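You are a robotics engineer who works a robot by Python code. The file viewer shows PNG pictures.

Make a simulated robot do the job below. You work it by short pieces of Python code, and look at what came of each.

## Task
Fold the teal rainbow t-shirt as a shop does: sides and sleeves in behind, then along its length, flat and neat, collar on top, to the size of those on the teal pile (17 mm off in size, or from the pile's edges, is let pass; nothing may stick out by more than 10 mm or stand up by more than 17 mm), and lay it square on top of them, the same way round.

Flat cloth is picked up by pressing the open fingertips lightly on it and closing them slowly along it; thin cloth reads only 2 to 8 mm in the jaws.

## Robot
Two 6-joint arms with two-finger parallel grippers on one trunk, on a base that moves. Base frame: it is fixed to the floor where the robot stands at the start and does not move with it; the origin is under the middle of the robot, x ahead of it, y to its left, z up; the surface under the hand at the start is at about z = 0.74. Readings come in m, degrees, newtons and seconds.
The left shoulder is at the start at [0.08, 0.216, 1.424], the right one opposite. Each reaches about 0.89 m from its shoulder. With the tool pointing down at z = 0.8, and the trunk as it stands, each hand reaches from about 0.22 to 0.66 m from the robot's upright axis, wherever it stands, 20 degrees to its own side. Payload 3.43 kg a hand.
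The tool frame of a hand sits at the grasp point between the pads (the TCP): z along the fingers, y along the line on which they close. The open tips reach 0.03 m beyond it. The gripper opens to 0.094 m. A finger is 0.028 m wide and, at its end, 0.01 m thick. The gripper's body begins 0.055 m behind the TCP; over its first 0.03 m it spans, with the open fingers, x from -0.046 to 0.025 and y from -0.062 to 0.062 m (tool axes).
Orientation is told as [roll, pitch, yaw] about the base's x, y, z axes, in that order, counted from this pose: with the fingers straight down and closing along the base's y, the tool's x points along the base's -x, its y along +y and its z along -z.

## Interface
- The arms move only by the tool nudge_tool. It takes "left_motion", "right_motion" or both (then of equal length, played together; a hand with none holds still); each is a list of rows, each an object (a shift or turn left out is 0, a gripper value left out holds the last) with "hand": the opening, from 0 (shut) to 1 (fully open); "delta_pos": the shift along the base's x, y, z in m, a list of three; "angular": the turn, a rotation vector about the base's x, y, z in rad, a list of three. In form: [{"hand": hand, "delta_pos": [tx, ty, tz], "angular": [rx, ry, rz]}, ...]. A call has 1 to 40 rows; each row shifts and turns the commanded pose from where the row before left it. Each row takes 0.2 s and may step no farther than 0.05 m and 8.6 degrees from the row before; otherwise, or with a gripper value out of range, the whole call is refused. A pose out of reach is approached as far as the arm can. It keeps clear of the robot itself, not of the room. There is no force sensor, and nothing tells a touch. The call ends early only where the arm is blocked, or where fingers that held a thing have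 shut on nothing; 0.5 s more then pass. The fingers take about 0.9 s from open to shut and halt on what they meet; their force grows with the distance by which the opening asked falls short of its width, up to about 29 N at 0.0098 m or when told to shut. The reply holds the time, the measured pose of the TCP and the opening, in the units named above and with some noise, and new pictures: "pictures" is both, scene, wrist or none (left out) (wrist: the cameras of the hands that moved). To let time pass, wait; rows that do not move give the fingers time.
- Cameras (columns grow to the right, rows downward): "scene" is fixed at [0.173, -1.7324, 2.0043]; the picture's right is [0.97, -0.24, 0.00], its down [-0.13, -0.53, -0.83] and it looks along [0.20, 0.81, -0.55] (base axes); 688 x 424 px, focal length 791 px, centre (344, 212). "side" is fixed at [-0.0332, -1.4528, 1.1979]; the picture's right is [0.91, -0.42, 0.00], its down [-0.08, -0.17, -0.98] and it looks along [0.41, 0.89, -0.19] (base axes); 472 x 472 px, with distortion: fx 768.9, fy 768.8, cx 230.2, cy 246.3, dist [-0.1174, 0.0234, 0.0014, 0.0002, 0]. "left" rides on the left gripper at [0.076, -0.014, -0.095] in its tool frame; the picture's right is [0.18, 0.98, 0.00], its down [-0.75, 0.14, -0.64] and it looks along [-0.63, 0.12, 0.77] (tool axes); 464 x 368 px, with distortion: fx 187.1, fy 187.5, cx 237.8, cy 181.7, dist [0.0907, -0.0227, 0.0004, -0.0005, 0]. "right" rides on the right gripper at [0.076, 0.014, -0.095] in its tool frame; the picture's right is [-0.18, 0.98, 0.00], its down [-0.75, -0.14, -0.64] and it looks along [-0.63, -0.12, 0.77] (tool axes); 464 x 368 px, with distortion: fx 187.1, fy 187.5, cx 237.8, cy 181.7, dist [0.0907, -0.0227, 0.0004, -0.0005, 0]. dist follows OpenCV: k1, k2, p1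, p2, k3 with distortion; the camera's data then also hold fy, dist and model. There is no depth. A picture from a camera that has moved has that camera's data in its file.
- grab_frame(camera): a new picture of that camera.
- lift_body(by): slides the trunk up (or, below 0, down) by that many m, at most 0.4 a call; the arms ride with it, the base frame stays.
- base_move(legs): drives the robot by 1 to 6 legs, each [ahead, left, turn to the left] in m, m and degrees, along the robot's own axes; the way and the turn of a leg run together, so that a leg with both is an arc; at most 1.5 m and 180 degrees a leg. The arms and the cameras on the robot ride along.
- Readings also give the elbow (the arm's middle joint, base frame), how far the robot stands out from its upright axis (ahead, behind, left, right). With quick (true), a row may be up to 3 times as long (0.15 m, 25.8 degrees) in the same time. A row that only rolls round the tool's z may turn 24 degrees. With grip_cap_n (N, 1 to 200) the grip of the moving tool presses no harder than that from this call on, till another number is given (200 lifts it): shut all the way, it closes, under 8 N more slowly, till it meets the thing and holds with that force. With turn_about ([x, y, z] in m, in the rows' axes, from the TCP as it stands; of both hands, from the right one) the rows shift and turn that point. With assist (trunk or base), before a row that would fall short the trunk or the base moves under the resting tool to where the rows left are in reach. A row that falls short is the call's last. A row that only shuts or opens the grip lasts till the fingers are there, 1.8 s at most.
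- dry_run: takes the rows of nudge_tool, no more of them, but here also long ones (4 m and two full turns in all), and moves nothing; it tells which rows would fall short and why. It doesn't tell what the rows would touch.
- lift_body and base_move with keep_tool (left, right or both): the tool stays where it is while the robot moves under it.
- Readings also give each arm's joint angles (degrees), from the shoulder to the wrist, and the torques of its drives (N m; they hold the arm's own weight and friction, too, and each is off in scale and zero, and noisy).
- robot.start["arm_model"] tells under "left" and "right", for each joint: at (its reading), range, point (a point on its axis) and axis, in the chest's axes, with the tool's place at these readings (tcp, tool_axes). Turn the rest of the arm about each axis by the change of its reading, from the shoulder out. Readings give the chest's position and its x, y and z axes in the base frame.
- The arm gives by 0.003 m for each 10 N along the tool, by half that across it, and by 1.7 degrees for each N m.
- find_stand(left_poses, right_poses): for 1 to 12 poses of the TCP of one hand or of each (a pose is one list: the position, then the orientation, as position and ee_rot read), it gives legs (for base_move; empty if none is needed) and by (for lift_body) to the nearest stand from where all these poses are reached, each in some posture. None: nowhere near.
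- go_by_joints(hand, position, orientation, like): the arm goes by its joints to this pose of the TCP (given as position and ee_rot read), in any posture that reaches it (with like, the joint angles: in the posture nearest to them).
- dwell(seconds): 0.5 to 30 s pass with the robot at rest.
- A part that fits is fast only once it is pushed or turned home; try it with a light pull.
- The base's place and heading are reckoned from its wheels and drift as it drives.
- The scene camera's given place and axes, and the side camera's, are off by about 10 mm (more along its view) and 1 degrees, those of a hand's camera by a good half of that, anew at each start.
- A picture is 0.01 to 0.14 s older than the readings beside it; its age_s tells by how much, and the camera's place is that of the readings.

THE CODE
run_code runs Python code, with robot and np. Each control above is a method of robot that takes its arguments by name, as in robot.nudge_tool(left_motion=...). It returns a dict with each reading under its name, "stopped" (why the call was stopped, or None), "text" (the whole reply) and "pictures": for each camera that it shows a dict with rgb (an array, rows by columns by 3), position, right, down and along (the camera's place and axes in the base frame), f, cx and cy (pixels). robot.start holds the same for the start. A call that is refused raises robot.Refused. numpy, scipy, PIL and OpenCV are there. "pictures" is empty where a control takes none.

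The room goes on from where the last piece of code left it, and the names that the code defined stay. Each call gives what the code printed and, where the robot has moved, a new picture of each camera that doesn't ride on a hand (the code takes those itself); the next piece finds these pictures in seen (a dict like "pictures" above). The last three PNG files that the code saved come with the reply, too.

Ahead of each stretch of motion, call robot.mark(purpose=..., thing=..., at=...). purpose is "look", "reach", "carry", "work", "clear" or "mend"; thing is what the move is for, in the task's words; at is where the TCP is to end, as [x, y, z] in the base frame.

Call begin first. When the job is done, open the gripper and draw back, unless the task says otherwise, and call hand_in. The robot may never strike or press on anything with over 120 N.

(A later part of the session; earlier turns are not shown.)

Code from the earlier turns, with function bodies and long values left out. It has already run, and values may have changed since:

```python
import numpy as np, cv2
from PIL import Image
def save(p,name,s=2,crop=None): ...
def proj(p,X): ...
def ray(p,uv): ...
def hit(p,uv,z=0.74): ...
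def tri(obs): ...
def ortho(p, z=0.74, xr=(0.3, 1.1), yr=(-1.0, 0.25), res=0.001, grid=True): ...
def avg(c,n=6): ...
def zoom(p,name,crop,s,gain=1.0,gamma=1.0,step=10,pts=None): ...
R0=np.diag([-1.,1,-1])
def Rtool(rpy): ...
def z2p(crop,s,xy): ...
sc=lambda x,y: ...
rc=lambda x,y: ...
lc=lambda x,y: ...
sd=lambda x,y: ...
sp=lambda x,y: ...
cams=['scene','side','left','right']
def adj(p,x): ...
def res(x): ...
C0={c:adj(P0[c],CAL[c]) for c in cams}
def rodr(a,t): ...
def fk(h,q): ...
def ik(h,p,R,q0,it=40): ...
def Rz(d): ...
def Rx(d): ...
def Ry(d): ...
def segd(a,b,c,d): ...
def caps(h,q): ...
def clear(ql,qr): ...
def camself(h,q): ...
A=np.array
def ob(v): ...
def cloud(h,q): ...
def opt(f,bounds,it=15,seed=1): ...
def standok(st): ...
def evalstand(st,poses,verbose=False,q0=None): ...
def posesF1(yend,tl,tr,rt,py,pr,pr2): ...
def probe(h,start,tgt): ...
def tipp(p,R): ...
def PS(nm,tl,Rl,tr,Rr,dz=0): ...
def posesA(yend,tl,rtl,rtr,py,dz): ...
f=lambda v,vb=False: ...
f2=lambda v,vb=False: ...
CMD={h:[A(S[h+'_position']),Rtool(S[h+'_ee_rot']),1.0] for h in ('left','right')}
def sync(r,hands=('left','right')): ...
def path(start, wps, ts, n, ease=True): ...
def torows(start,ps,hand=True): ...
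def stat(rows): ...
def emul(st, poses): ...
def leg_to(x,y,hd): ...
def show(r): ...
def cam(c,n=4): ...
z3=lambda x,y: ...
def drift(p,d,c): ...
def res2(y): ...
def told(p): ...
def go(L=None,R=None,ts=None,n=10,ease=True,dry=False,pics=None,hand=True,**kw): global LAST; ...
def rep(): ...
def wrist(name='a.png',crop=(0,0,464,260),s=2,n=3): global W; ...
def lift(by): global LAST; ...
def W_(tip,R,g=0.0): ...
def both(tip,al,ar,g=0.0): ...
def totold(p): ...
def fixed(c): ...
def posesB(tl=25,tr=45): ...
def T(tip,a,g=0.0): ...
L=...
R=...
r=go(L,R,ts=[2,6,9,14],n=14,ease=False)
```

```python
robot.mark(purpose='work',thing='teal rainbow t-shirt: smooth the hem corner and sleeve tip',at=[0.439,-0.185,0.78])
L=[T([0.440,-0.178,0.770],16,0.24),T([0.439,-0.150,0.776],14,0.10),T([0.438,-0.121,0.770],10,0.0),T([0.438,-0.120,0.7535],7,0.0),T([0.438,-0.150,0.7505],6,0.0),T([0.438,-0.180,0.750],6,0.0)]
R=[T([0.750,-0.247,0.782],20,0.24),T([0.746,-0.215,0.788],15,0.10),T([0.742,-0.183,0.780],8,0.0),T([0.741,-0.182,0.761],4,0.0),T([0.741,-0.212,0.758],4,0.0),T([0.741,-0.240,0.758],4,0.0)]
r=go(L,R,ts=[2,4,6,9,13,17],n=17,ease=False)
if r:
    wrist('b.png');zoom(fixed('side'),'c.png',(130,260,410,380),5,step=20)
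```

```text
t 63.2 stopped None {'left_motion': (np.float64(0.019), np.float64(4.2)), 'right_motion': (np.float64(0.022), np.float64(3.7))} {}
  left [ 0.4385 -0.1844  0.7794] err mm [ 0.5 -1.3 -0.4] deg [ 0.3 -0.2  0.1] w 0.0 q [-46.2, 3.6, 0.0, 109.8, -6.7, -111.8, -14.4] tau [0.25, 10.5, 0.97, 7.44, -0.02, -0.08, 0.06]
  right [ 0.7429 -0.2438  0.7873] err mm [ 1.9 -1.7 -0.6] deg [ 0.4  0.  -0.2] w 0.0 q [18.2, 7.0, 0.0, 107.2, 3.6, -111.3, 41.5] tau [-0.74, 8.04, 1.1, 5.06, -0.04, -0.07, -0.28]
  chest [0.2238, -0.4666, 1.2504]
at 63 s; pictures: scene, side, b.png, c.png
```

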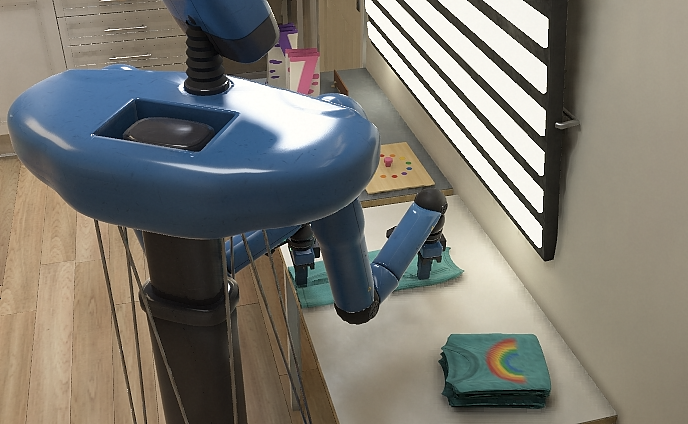

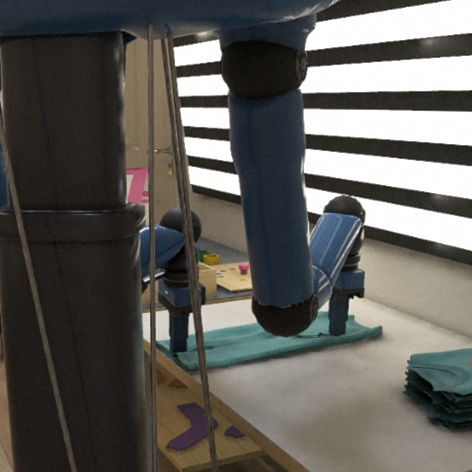

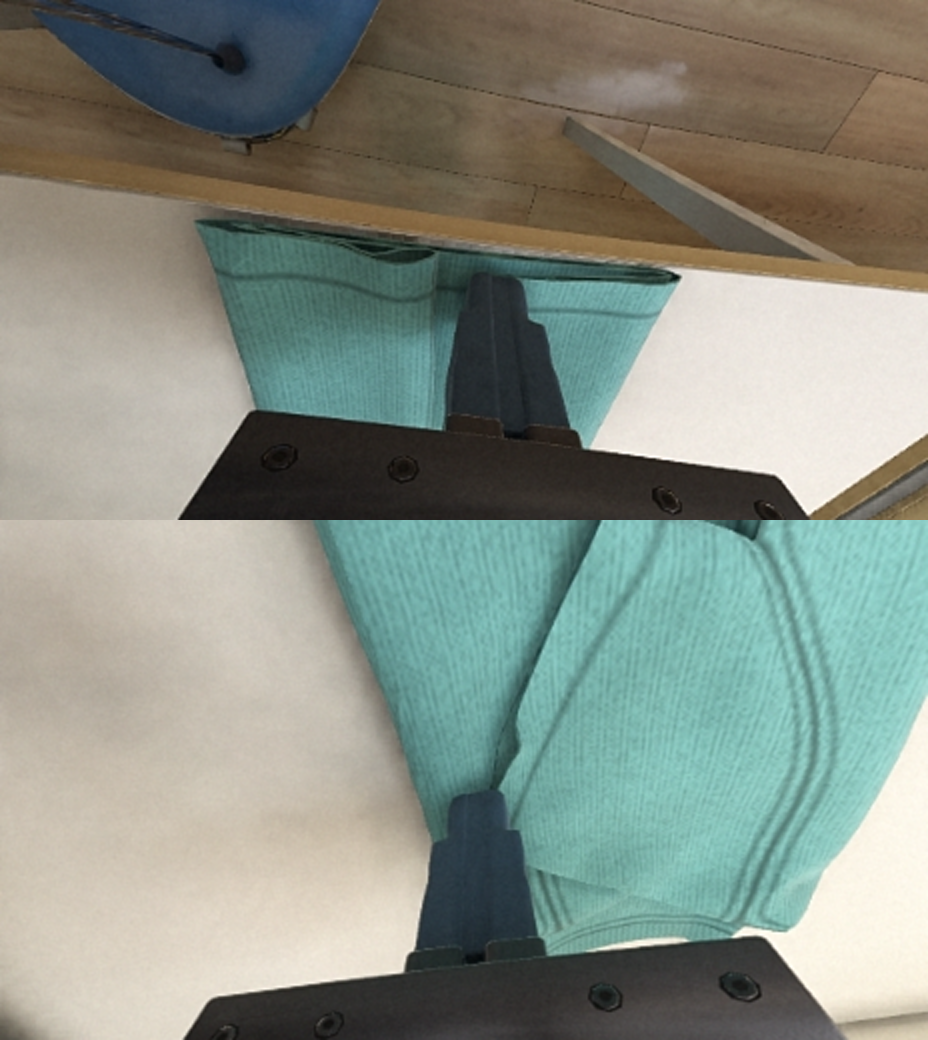

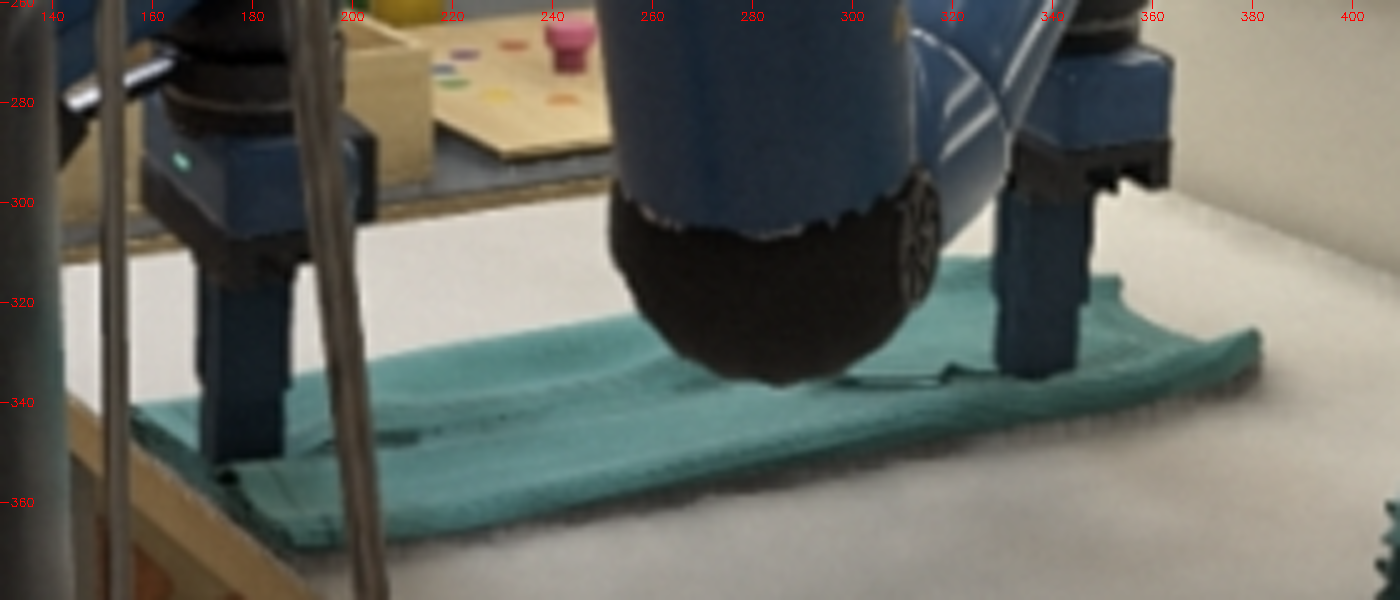

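```python
def tolocal(p,bx,by,hd):
    q=dict(p);M=Rz(-hd);q['position']=M@(p['position']-A([bx,by,0]))
    for k in('right','down','along'):q[k]=M@p[k]
    return q
a=ortho(C0['scene'],0.26,(-0.4,0.45),(-0.4,0.45),0.002)
wl=tolocal(W['left'],0.2238,-0.4667,58.75)
b=ortho(wl,0.26,(-0.4,0.45),(-0.4,0.45),0.002);c=ortho(wl,0.05,(-0.4,0.45),(-0.4,0.45),0.002)
Image.fromarray(cv2.resize(np.hstack([a,b,c]),None,fx=1.2,fy=1.2)).save('a.png')
def HP(c,yaw,tilt,sep,side):
    # c: fingertip midpoint between hands; tilt: fingers lean forward; cameras outward
    R=Rz(yaw)@Ry(-tilt)@Rz(-90*side)@R0
    return tipp(A(c)+Rz(yaw)@A([0,side*sep/2,0]),R),R
def PP(nm,c,yaw,tilt,sep=0.13,dz=0):
    return (nm,*HP(c,yaw,tilt,sep,1),*HP(c,yaw,tilt,sep,-1),dz)
q0={'left':A([-15,40,45,0,-85,-75.]),'right':A([-15,40,45,0,-85,105.])}
for st in [(0.215,-0.27,8,1.31)]:
    Ps=[PP('pinch',[0.825,-0.174,0.743],2.2,0),PP('a30',[0.795,-0.175,0.838],2.2,12),PP('a70',[0.70,-0.179,0.92],2.2,28)]
    evalstand(st,Ps,True,q0);print(standok(st))
for st in [(0.075,-0.275,8,1.31),(0.075,-0.275,8,1.36)]:
    Ps=[PP('a110',[0.56,-0.184,0.92],2.2,28),PP('a150',[0.47,-0.187,0.838],2.2,45),PP('end',[0.44,-0.189,0.765],2.2,55),PP('rel',[0.40,-0.19,0.765],2.2,55)]
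    evalstand(st,Ps,True,q0)
```

```text
pinch [-15.  37.  47.   0. -85. -81.] [-17.  36.  50.   0. -86. -67.] err 0.0 0.0 clr 0.03 rod 0.086 mg 29
a30 [-16.  23.  88.  -2. -99. -80.] [ -20.   23.   88.   -5. -100.  -65.] err 0.0 0.0 clr 0.03 rod 0.077 mg 15
a70 [ -21.    4.  126.   -7. -103.  -78.] [ -32.    7.  122.  -17. -106.  -61.] err 0.0 0.0 clr 0.03 rod 0.032 mg 9
0.029281239850818208
a110 [ -21.    4.  126.   -7. -103.  -78.] [ -32.    7.  122.  -17. -106.  -61.] err 0.0 0.0 clr 0.03 rod 0.032 mg 9
a150 [-32. -26. 129. -20. -63. -61.] [-53. -16. 122. -38. -81. -34.] err 0.0 0.0 clr 0.03 rod 0.021 mg 6
end [-42. -32. 114. -46. -42. -30.] [-59. -20. 106. -54. -72.  -8.] err 0.0 0.041 clr 0.046 rod 0.004 mg 0
rel [-53. -37. 116. -53. -49. -17.] [-59. -23. 108. -55. -82.   0.] err 0.0 0.114 clr 0.067 rod 0.004 mg 0
a110 [-21.   0. 120.  -7. -93. -77.] [-32.   3. 117. -17. -97. -58.] err 0.0 0.0 clr 0.03 rod 0.036 mg 18
a150 [-32. -26. 120. -22. -54. -57.] [-53. -17. 114. -39. -74. -28.] err 0.0 0.0 clr 0.03 rod 0.027 mg 6
end [-42. -30. 103. -53. -37. -20.] [-59. -18.  96. -57. -67.  -0.] err 0.0 0.041 clr 0.046 rod 0.004 mg 0
rel [-53. -34. 105. -59. -45.  -8.] [-59. -21.  98. -57. -78.   8.] err 0.0 0.114 clr 0.067 rod 0.006 mg 0
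at 63 s; pictures: a.png
```

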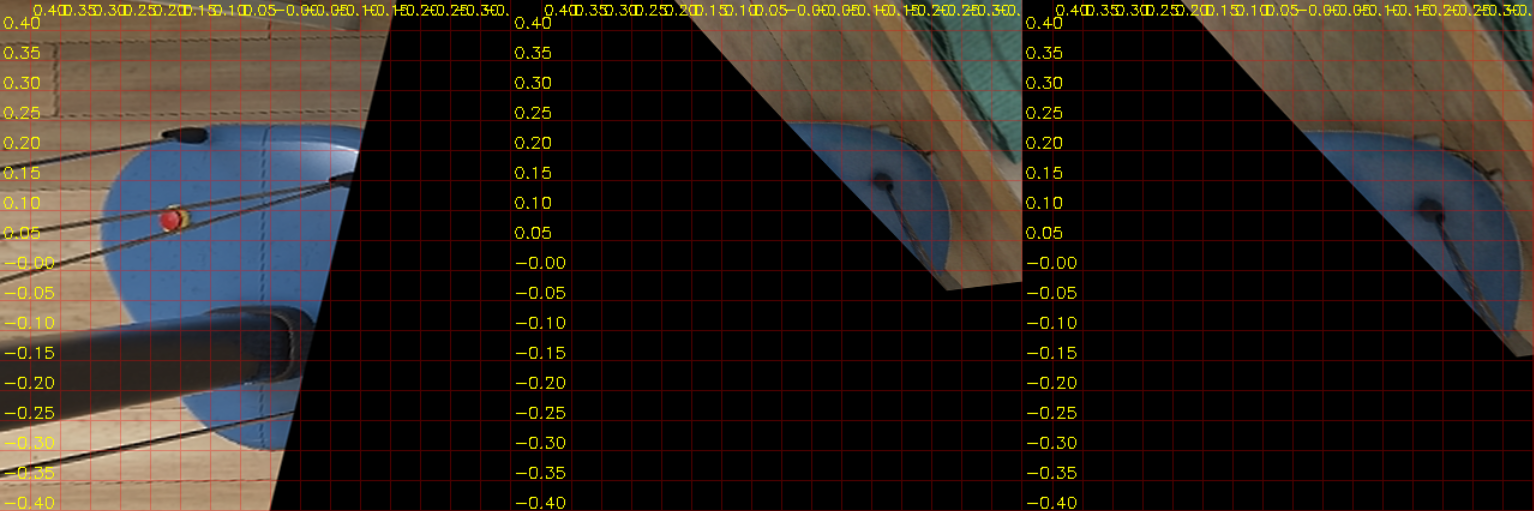

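```python
robot.mark(purpose='clear',thing='teal rainbow t-shirt',at=[0.4385,-0.184,0.86])
lift(0.08)
robot.mark(purpose='reach',thing='teal rainbow t-shirt: collar end',at=[0.825,-0.11,0.773])
lg=leg_to(0.205,-0.265,5);print(lg)
LAST=robot.base_move(legs=[lg]);print(LAST['stopped'],LAST.get('cut short'),LAST['robot x, y, heading']);sync(LAST)
CMD['left'][2]=CMD['right'][2]=0.0
rep();wrist('b.png')
```

```text
t 64.8 None
  left [ 0.4387 -0.1841  0.859 ] err mm [ 0.7 -1.  -0.8] deg [ 0.3 -0.1  0.1] w 0.0 q [-46.2, 3.7, 0.0, 109.8, -6.6, -111.9, -14.4] tau [-0.25, 9.9, 0.56, 7.88, -0.06, -0.18, 0.07]
  right [ 0.7428 -0.2437  0.8667] err mm [ 1.8 -1.6 -1.2] deg [ 0.3  0.  -0.2] w 0.0 q [18.2, 7.1, 0.0, 107.2, 3.6, -111.4, 41.5] tau [-0.53, 7.86, 1.52, 5.31, -0.01, -0.07, -0.28]
  chest [0.2239, -0.4667, 1.3296]
[0.09386272353252009, 0.18808696450919277, -53.748337276730645]
None None [0.2151, -0.2658, 4.2]
  left [ 0.5685 -0.2778  0.8595] err mm [0. 0. 0.] deg [0. 0. 0.] w 0.0 q [-46.2, 3.7, 0.0, 109.8, -6.6, -111.9, -14.5] tau [-0.17, 9.07, 1.15, 7.37, -0.01, -0.04, 0.02]
  right [ 0.6955 -0.5604  0.8675] err mm [0. 0. 0.] deg [0. 0. 0.] w 0.0 q [18.2, 7.1, 0.0, 107.3, 3.6, -111.5, 41.5] tau [-0.61, 8.14, 0.88, 5.21, -0.1, 0.02, -0.3]
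  chest [0.2135, -0.2656, 1.3296]
at 67 s; pictures: scene, side, b.png
```

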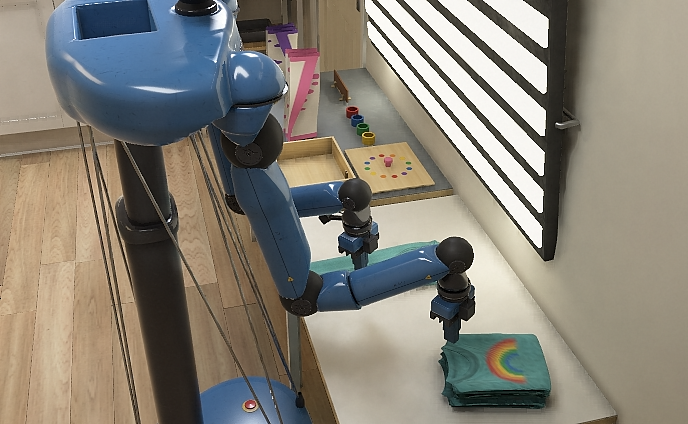

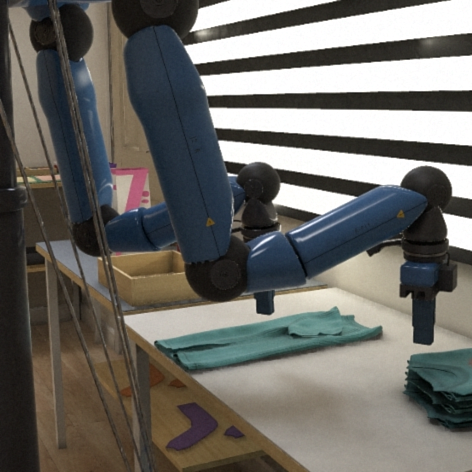

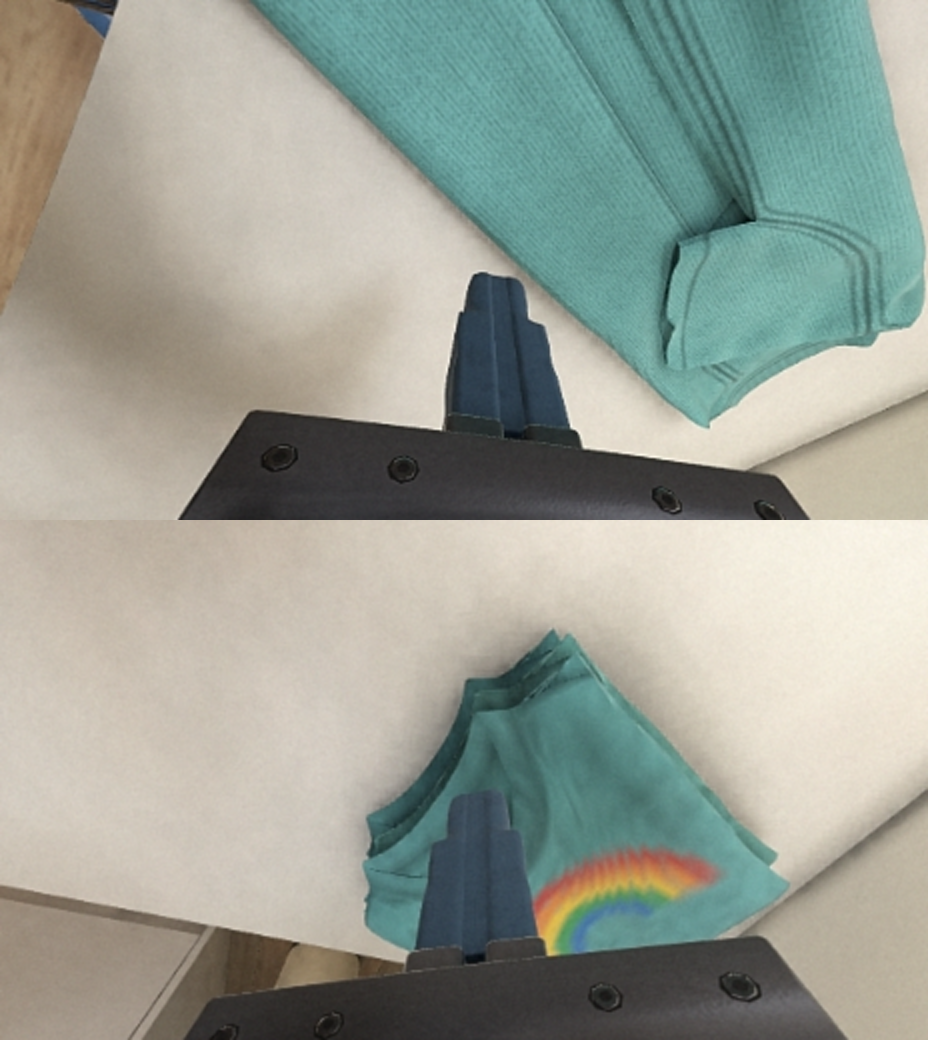

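```python
WP={c:cam(c,6) for c in cams}
zoom(WP['right'],'a.png',(160,40,420,230),5,step=20,gamma=0.8)
Image.fromarray(np.hstack([ortho(WP['right'],0.792,(0.62,0.95),(-0.75,-0.45),0.0004),ortho(WP['scene'],0.792,(0.62,0.95),(-0.75,-0.45),0.0004)])).save('b.png')
Image.fromarray(np.hstack([ortho(WP['left'],0.748,(0.38,0.92),(-0.32,-0.02),0.0006),ortho(WP['scene'],0.748,(0.38,0.92),(-0.32,-0.02),0.0006)])).save('c.png')
```

```text
at 67 s; pictures: a.png, b.png, c.png
```

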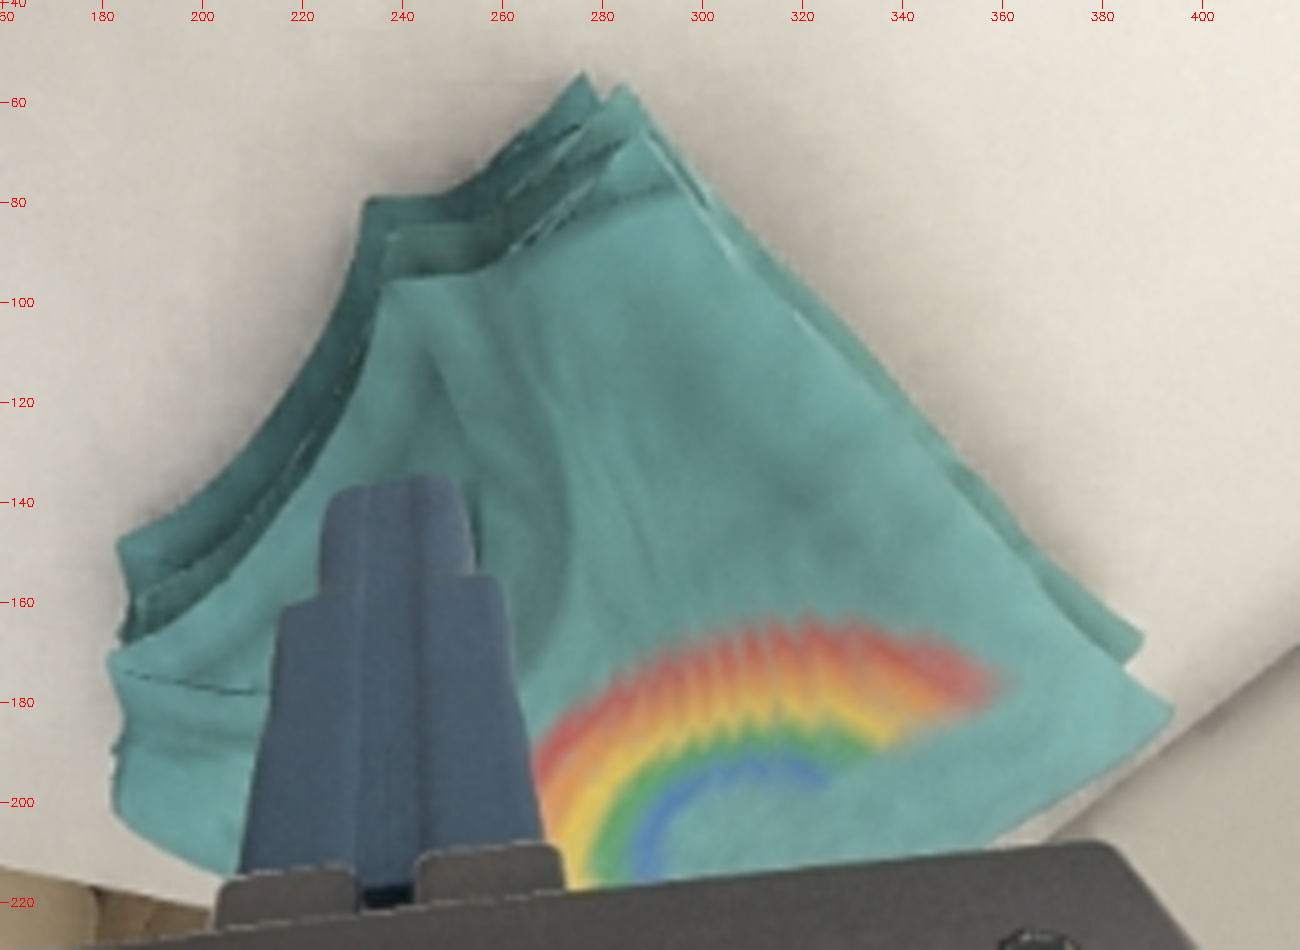

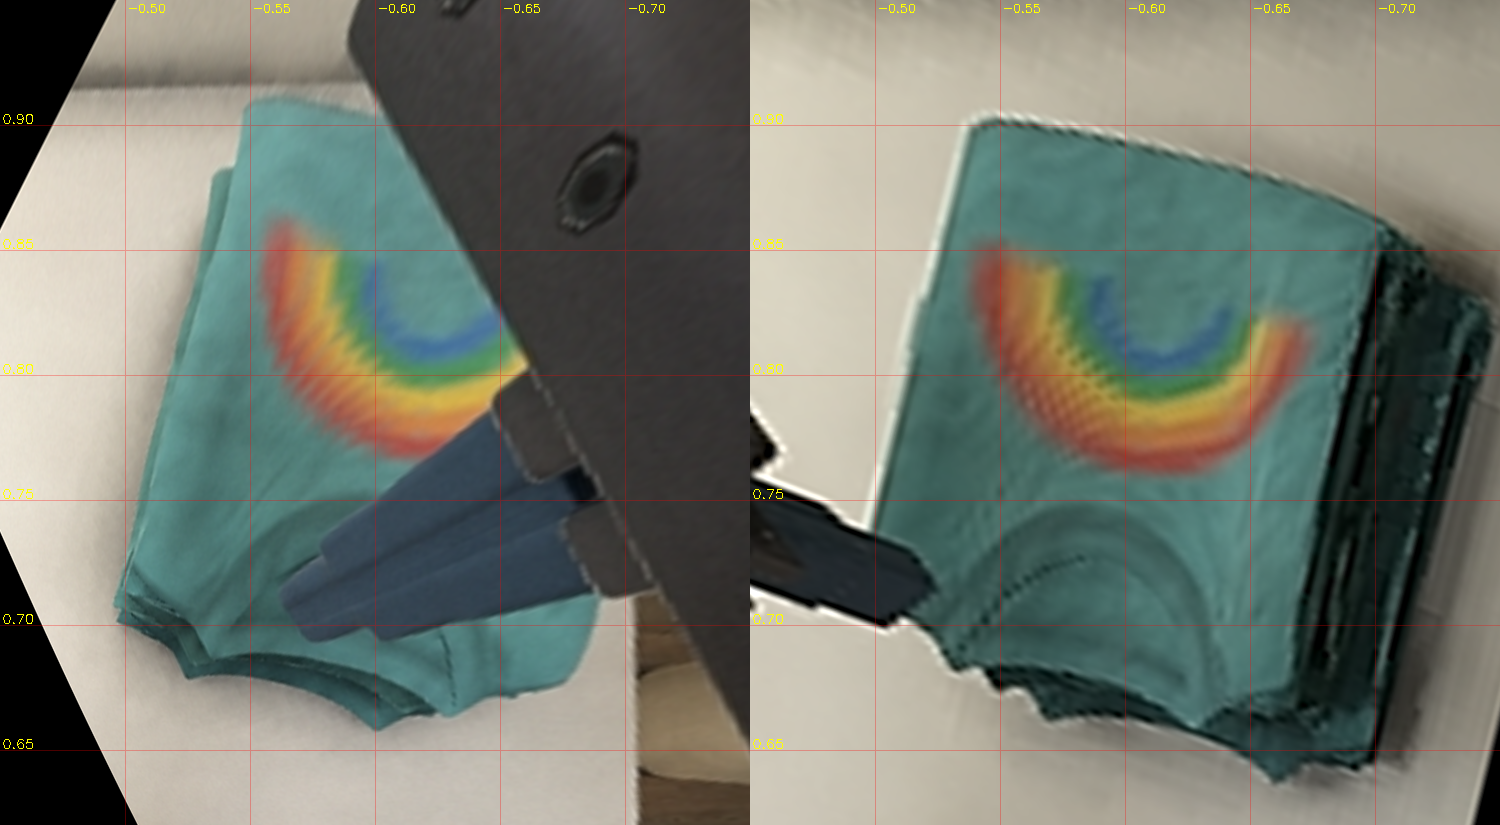

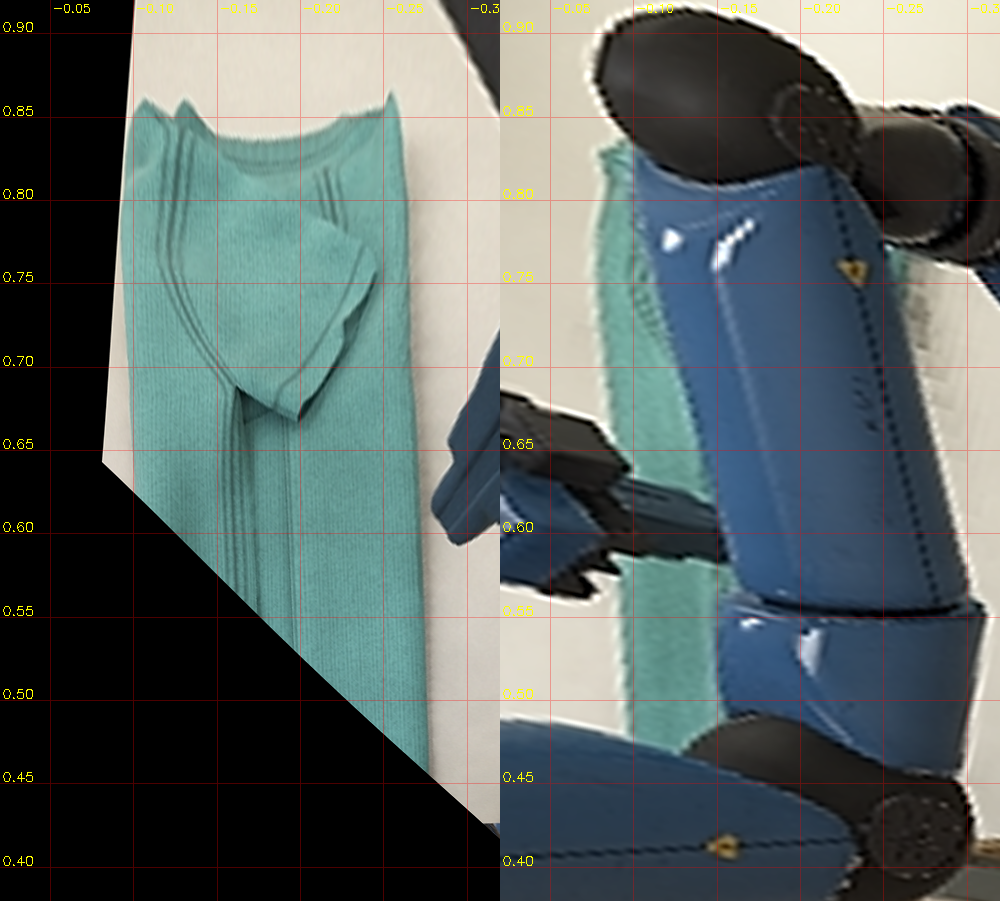

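```python
def HW(c,yaw,tilt,sep,g):
    a=HP(c,yaw,tilt,sep,1);b=HP(c,yaw,tilt,sep,-1)
    return (a[0],a[1],g),(b[0],b[1],g)
a,b=HW([0.822,-0.176,0.787],2.0,0,0.128,0.38)
Rl=Rz(-75)@R0;Rr=Rz(35)@R0
L=[([0.73,-0.16,0.86],Rl,0.25),a];R=[([0.785,-0.385,0.86],Rr,0.25),b]
r=go(L,R,ts=[1.15,2],n=25)
if r:
    wrist('b.png',s=2.5)
    Image.fromarray(np.hstack([ortho(W['left'],0.746,(0.73,0.90),(-0.29,-0.06),0.0003),ortho(W['right'],0.746,(0.73,0.90),(-0.29,-0.06),0.0003)])).save('c.png')
```

```text
t 73.9 stopped None {'left_motion': (np.float64(0.016), np.float64(1.8)), 'right_motion': (np.float64(0.018), np.float64(7.6))} {}
  left [ 0.8206 -0.1127  0.817 ] err mm [ 0.8 -0.7 -0. ] deg [ 0.  -0.1  0.1] w 0.0359 q [-11.2, 32.8, 0.0, 59.8, 0.0, -92.4, -80.8] tau [-0.15, 17.96, 0.6, 7.53, 0.01, -0.09, 0.03]
  right [ 0.8237 -0.2397  0.8171] err mm [-0.5  0.3  0.1] deg [ 0.  -0.2  0. ] w 0.0341 q [-20.5, 37.2, 0.0, 52.2, -0.1, -89.1, -67.4] tau [-0.75, 14.21, 1.15, 5.18, -0.1, 0.02, -0.3]
  chest [0.2138, -0.2658, 1.3296]
at 74 s; pictures: scene, side, b.png, c.png
```

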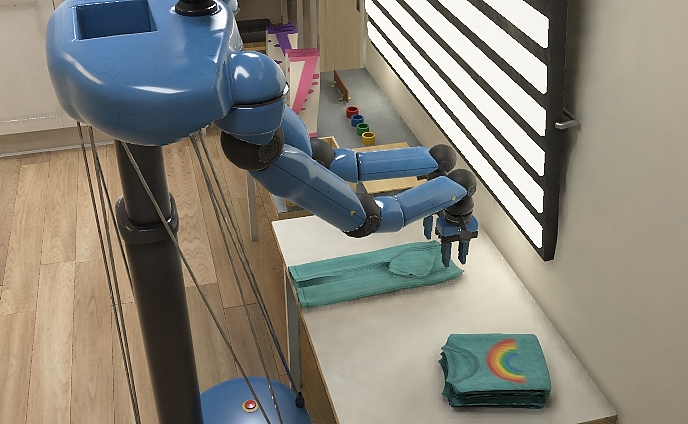

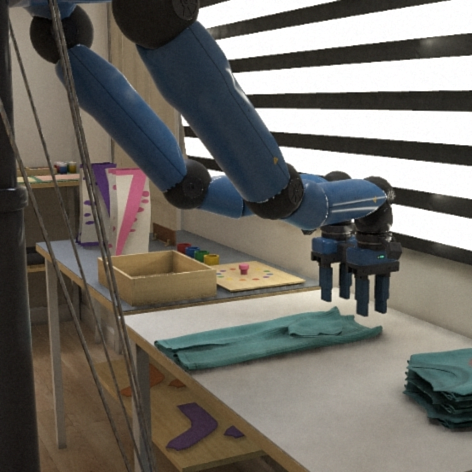

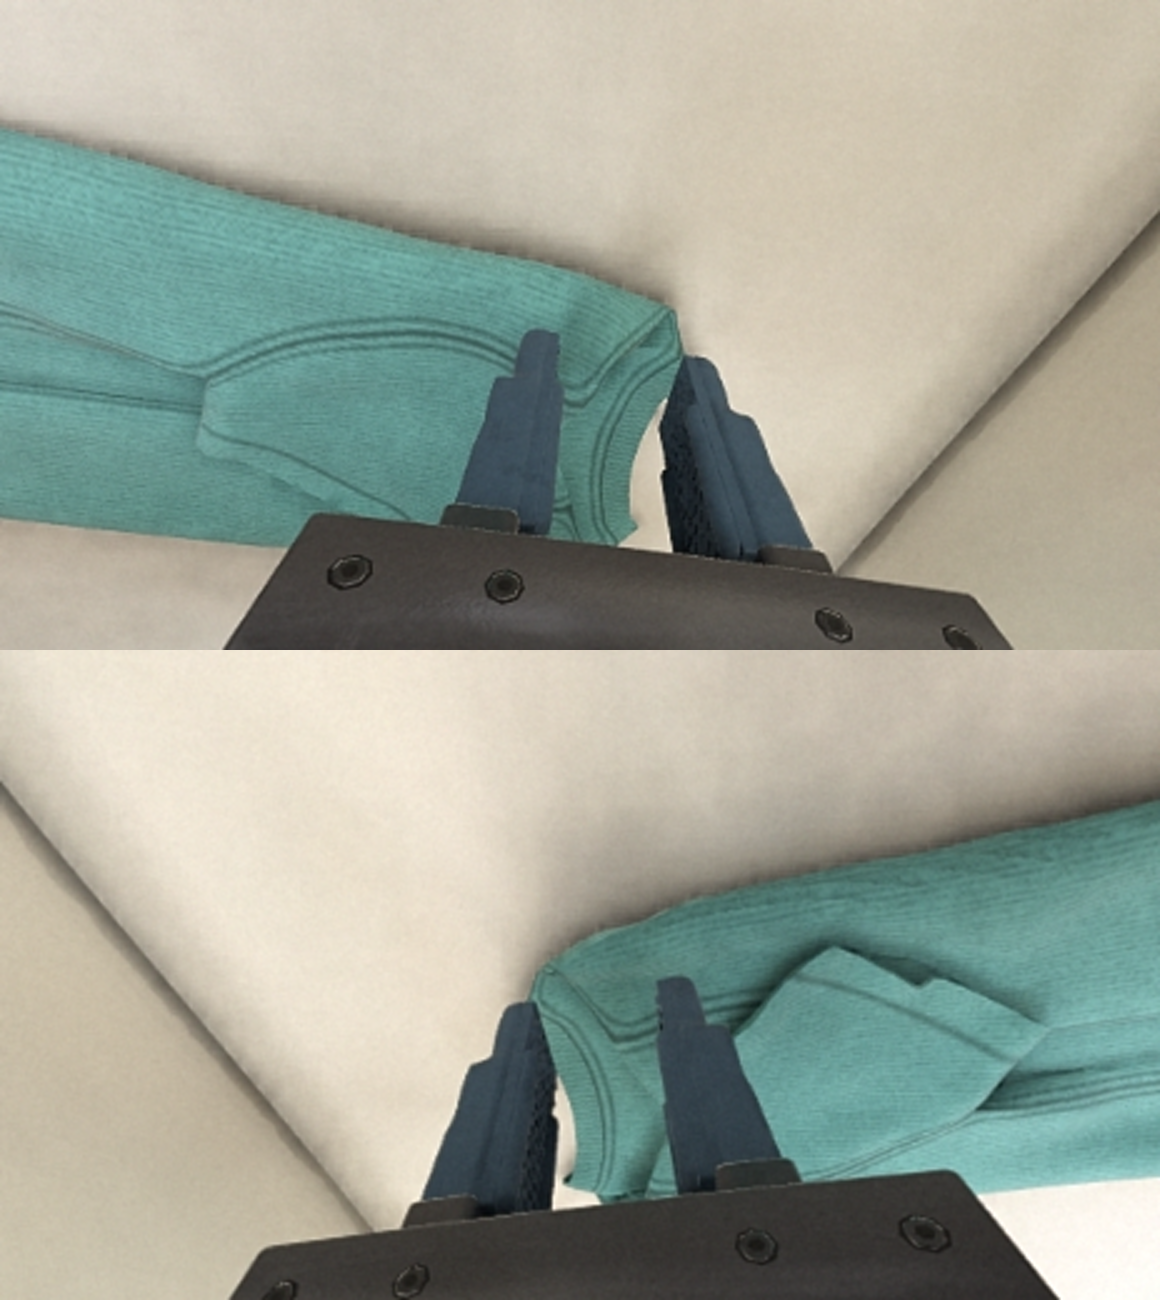

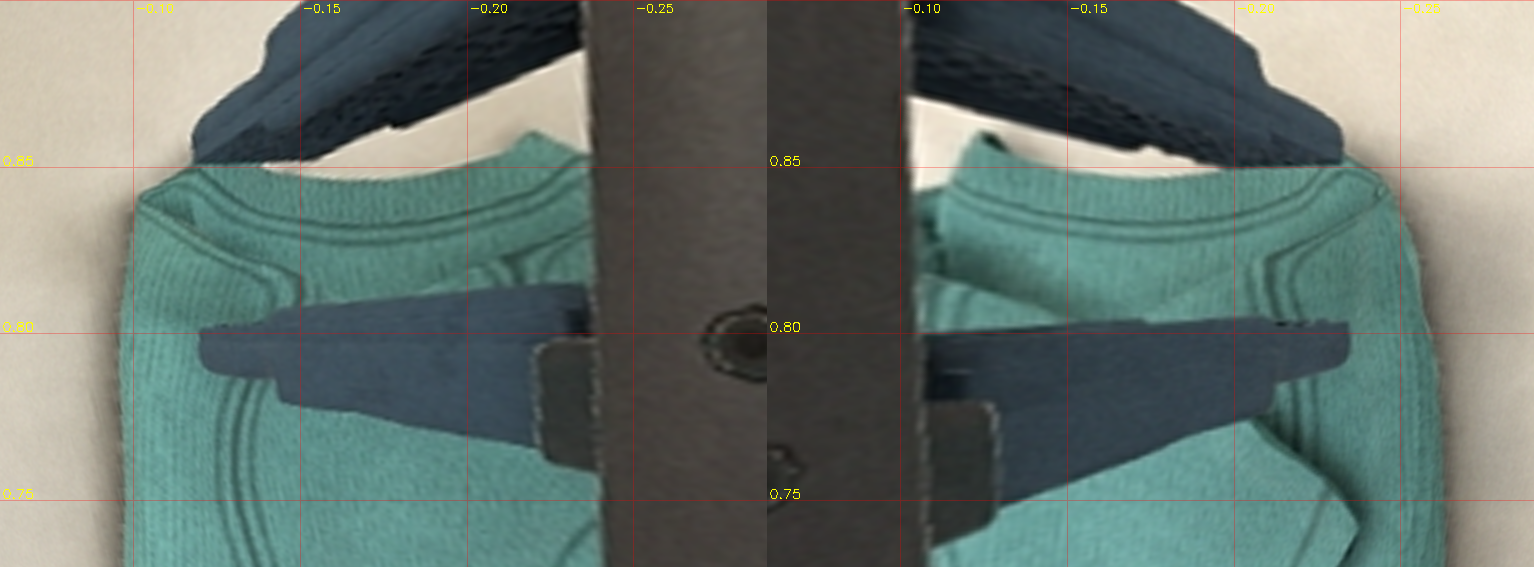

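```python
sd_=cam('side',6);sc_=cam('scene',6)
zoom(sd_,'a.png',(140,290,400,385),6,step=20)
xr,yr=(0.38,0.92),(-0.32,-0.02)
Image.fromarray(ortho(sc_,0.746,xr,yr,0.0006)).save('b.png')
z25=lambda x,y:z2p((0,0),2.5,(x,y));z2=lambda x,y:z2p((0,0),2,(x,y))
print('L corner',tri([(W['left'],z25(669,309)),(WP['left'],z2(913,327))]))
print('R corner',tri([(W['right'],z25(549,313)),(WP['left'],z2(709,428))]))
print('L collar',tri([(W['right'],z25(565,533)),(WP['left'],z2(872,346))]))
print('sleeve tip',tri([(W['right'],z25(833,297)),(WP['left'],z2(672,368))]))
print('cuff low',tri([(W['right'],z25(1047,375)),(WP['left'],z2(679,241)),(W['left'],z25(197,447))]))
print('pit',tri([(W['right'],z25(978,461)),(WP['left'],z2(755,221)),(W['left'],z25(205,380))]))
# drift: fingertips seen from the fixed cameras
pts=[]
for h in ('left','right'):
    p,R=A(LAST[h+'_position']),Rtool(LAST[h+'_ee_rot']);w=LAST[h+'_grip_width']/2
    pts+=[p+R@A([sx*0.0135,sy*w,0.03]) for sx in(1,-1) for sy in(1,-1)]
zoom(sd_,'c.png',(300,250,410,345),10,step=10,pts=proj(sd_,pts))
```

```text
L corner (array([ 0.84168234, -0.10523268,  0.75455538]), [array([2.4, 8.5]), array([ 2.7, -5.4])])
R corner (array([ 0.83961136, -0.25304659,  0.76161793]), [array([-0.1,  0.4]), array([-0.2,  0. ])])
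L collar (array([ 0.8583862 , -0.13020863,  0.75001659]), [array([ 0.1, -0.4]), array([0.5, 0.1])])
sleeve tip (array([ 0.74818571, -0.243833  ,  0.76029858]), [array([-0.1,  0.2]), array([-0.1,  0. ])])
cuff low (array([ 0.66414692, -0.19845952,  0.75345961]), [array([ 2. , -0.7]), array([0.4, 1.2]), array([ 0.3, -1.7])])
pit (array([ 0.67881566, -0.16330067,  0.75801443]), [array([-0.4, -1.1]), array([ 1.9, -1.6]), array([0.4, 1.6])])
at 74 s; pictures: a.png, b.png, c.png
```

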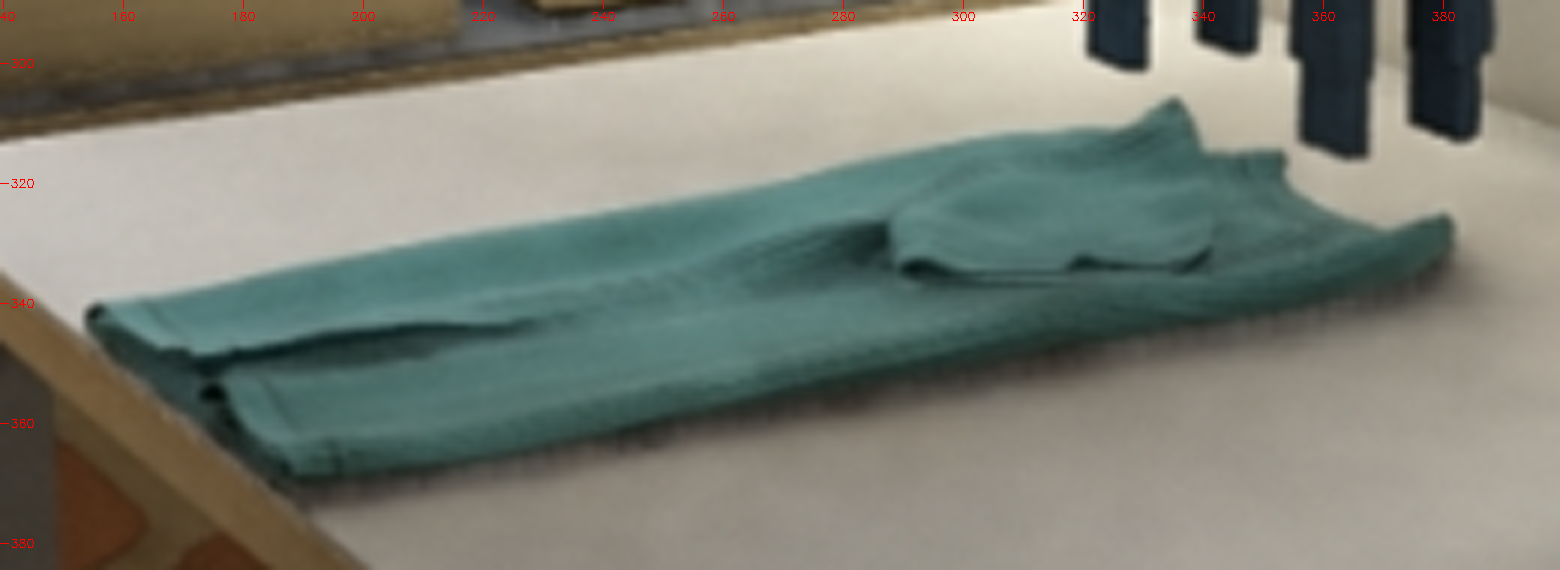

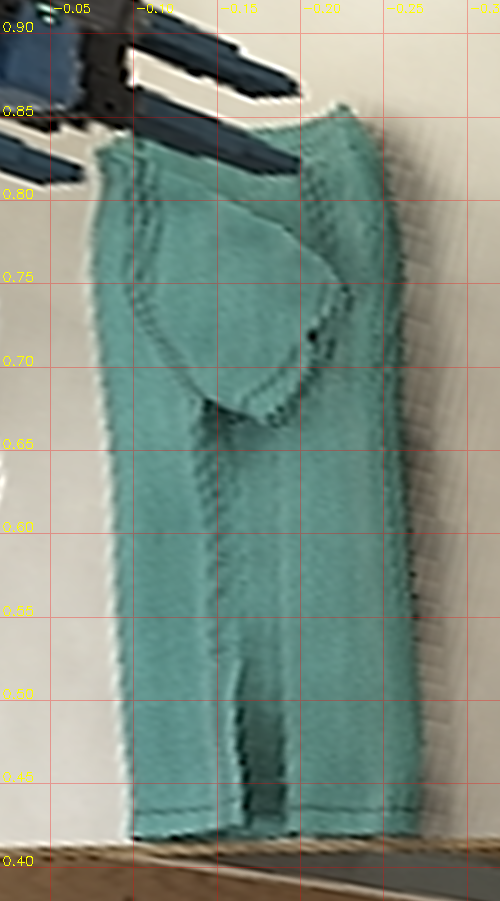

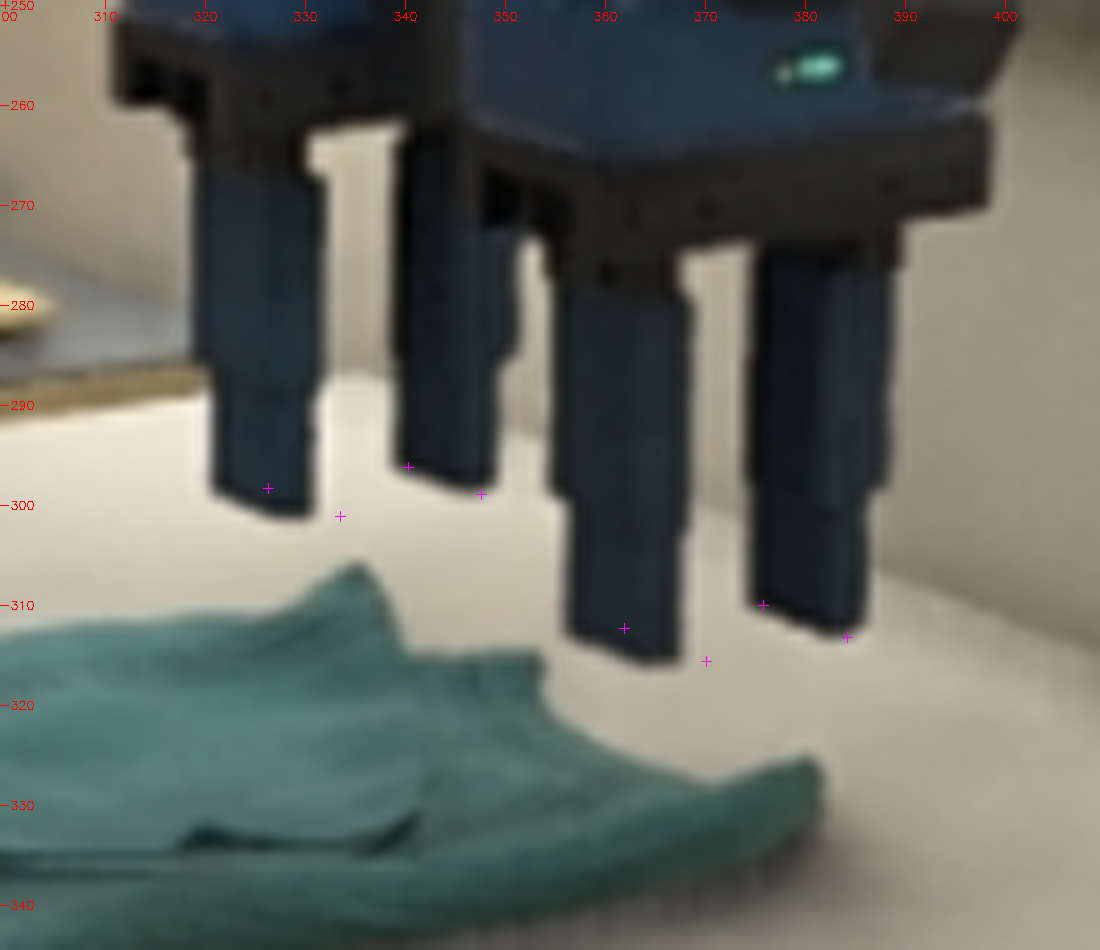

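```python
YAW=2.2;SEP=0.128
def yc(x): return -0.180+(x-0.83)*np.tan(np.radians(YAW))
def H(x,z,tilt,g,dy=0): return HW([x,yc(x)+dy,z],YAW,tilt,SEP,g)
seq=[H(0.836,0.741,-5,0.57),H(0.811,0.743,-5,0),H(0.805,0.785,2,0),H(0.783,0.834,12,0),H(0.72,0.898,24,0),H(0.655,0.921,32,0)]
evalstand((0.2138,-0.2658,4.2,1.33),[('p',a[0],a[1],b[0],b[1]) for a,b in seq],True,q0)
print(robot.dry_run(left_motion=torows(CMD['left'],[a for a,b in seq],False),right_motion=torows(CMD['right'],[b for a,b in seq],False))['text'])
seq2=[H(0.655,0.921,32,0),H(0.545,0.898,42,0),H(0.485,0.834,52,0),H(0.455,0.775,60,0),H(0.41,0.765,65,0),H(0.41,0.752,70,0.8)]
st=(-0.06,-0.20,2.2,1.33);Ps=[('p',a[0],a[1],b[0],b[1]) for a,b in seq2]
evalstand(st,Ps,True,q0);print(emul(st,Ps))
```

```text
p [-11.  47.  24.   1. -76. -81.] [-19.  59.   2.   2. -64. -70.] err 0.0 0.011 clr 0.031 rod 0.106 mg -16
p [-12.  37.  44.   1. -86. -81.] [-20.  43.  33.   2. -80. -69.] err 0.0 0.0 clr 0.028 rod 0.098 mg 15
p [-12.  28.  67.  -0. -93. -80.] [-21.  32.  61.  -1. -91. -67.] err 0.0 0.0 clr 0.028 rod 0.088 mg 22
p [-14.  18.  91.  -2. -97. -79.] [-24.  22.  85.  -5. -96. -65.] err 0.0 0.0 clr 0.028 rod 0.077 mg 18
p [-17.   5. 118.  -6. -99. -77.] [ -31.   10.  112.  -13. -101.  -62.] err 0.0 0.0 clr 0.028 rod 0.045 mg 14
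p [-22.  -8. 134. -11. -95. -73.] [ -40.   -1.  126.  -21. -100.  -56.] err 0.0 0.0 clr 0.028 rod 0.031 mg 13
right hand would fall short: row 1 (row 1: the arm is stretched; short by 0.01 m and 1.0 degrees; another posture of the arm reaches the last pose; with assist the robot looks for a place from which the rows are in reach)
p [-18.  33.  78. -10. -80. -73.] [-15.  32.  79.  -8. -82. 172.] err 0.0 0.392 clr 0.01 rod 0.092 mg 0
p [-24.  10. 104. -17. -75. -67.] [-20.  10. 105. -13. -78. 172.] err 0.0 0.41 clr 0.011 rod 0.055 mg 0
p [-31.  -5. 104. -29. -55. -52.] [-27.  -4. 106. -24. -64. 172.] err 0.0 0.461 clr 0.009 rod 0.042 mg 0
p [-36. -10.  93. -51. -41. -28.] [-31. -12.  95. -47. -37. -32.] err 0.0 0.001 clr 0.028 rod 0.029 mg 23
p [-43. -15.  92. -67. -42.  -9.] [-38. -18.  95. 114.  37. 169.] err 0.0 0.0 clr 0.028 rod 0.027 mg 3
p [-44. -14.  85. -81. -42.   6.] [-39. -17.  88.  98.  37. 172.] err 0.0 0.047 clr 0.02 rod 0.021 mg 0
every row is in reach
at 74 s; pictures: scene, side
```

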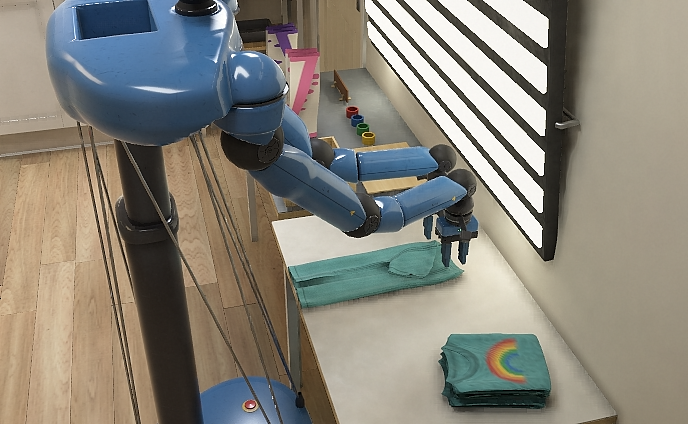

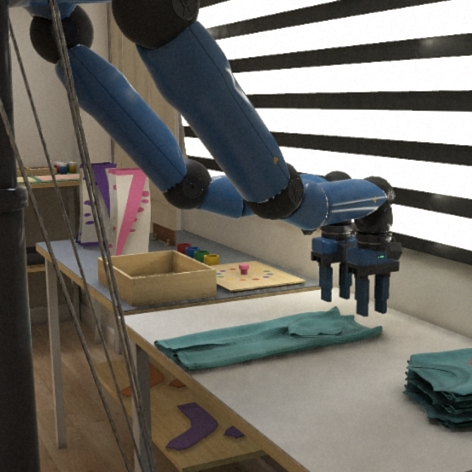

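```python
robot.mark(purpose='reach',thing='teal rainbow t-shirt: both shoulders',at=[0.836,-0.116,0.771])
a,b=H(0.836,0.788,-5,0.575)
r=go([a],[b],n=4)
if r and not r['stopped']:
    lift(-0.032)
    a,b=H(0.836,0.7405,-5,0.575)
    r=go([a],[b],n=4)
    wrist('b.png',(100,60,380,240),2.8);zoom(cam('side'),'c.png',(300,270,410,355),10,step=10)
```

```text
t 75.3 stopped None {'left_motion': (np.float64(0.005), np.float64(1.5)), 'right_motion': (np.float64(0.005), np.float64(1.5))} {}
  left [ 0.8362 -0.1163  0.8186] err mm [ 0.  -0.6  0.7] deg [ 0.2  0.  -0.1] w 0.0541 q [-11.1, 41.1, 0.0, 45.1, 0.6, -91.2, -80.9] tau [-0.31, 19.89, 0.43, 7.25, 0.05, -0.15, 0.07]
  right [ 0.8404 -0.2437  0.8184] err mm [-0.7 -0.1  0.5] deg [ 0.1 -0.2  0.2] w 0.0541 q [-18.8, 46.0, 0.0, 35.9, 1.8, -86.3, -69.7] tau [-0.6, 14.72, 1.24, 5.22, -0.05, -0.21, -0.29]
  chest [0.2137, -0.2659, 1.3296]
t 76.3 None
  left [ 0.8361 -0.1163  0.7869] err mm [-0.1 -0.6  1. ] deg [ 0.2  0.  -0.1] w 0.0541 q [-11.1, 41.2, 0.0, 44.9, 0.6, -91.0, -80.9] tau [0.12, 20.02, 0.93, 7.31, 0.1, -0.04, 0.07]
  right [ 0.8403 -0.2432  0.7868] err mm [-0.8  0.4  0.9] deg [ 0.1 -0.2  0.2] w 0.0541 q [-18.8, 46.4, 0.0, 35.1, 1.8, -86.0, -69.6] tau [-0.78, 15.78, 1.1, 4.87, -0.04, -0.06, -0.25]
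  chest [0.2132, -0.2659, 1.2982]
t 77.4 stopped None {'left_motion': (np.float64(0.005), np.float64(0.0)), 'right_motion': (np.float64(0.005), np.float64(0.0))} {}
  left [ 0.8367 -0.1162  0.7741] err mm [ 0.5 -0.5  3.7] deg [ 0.1 -0.2 -0.1] w 0.0541 q [-11.1, 42.3, 0.0, 40.3, 0.7, -87.4, -81.0] tau [0.06, 17.08, 0.87, 5.77, 0.13, -0.04, 0.01]
  right [ 0.84   -0.2438  0.7733] err mm [-1.1 -0.2  2.9] deg [ 0.1 -0.3  0.2] w 0.0543 q [-18.8, 48.5, 0.0, 28.3, 1.8, -81.2, -69.8] tau [-0.88, 14.02, 1.0, 3.71, 0.0, -0.11, -0.33]
  chest [0.2119, -0.2661, 1.2983]
at 77 s; pictures: scene, side, b.png, c.png
```

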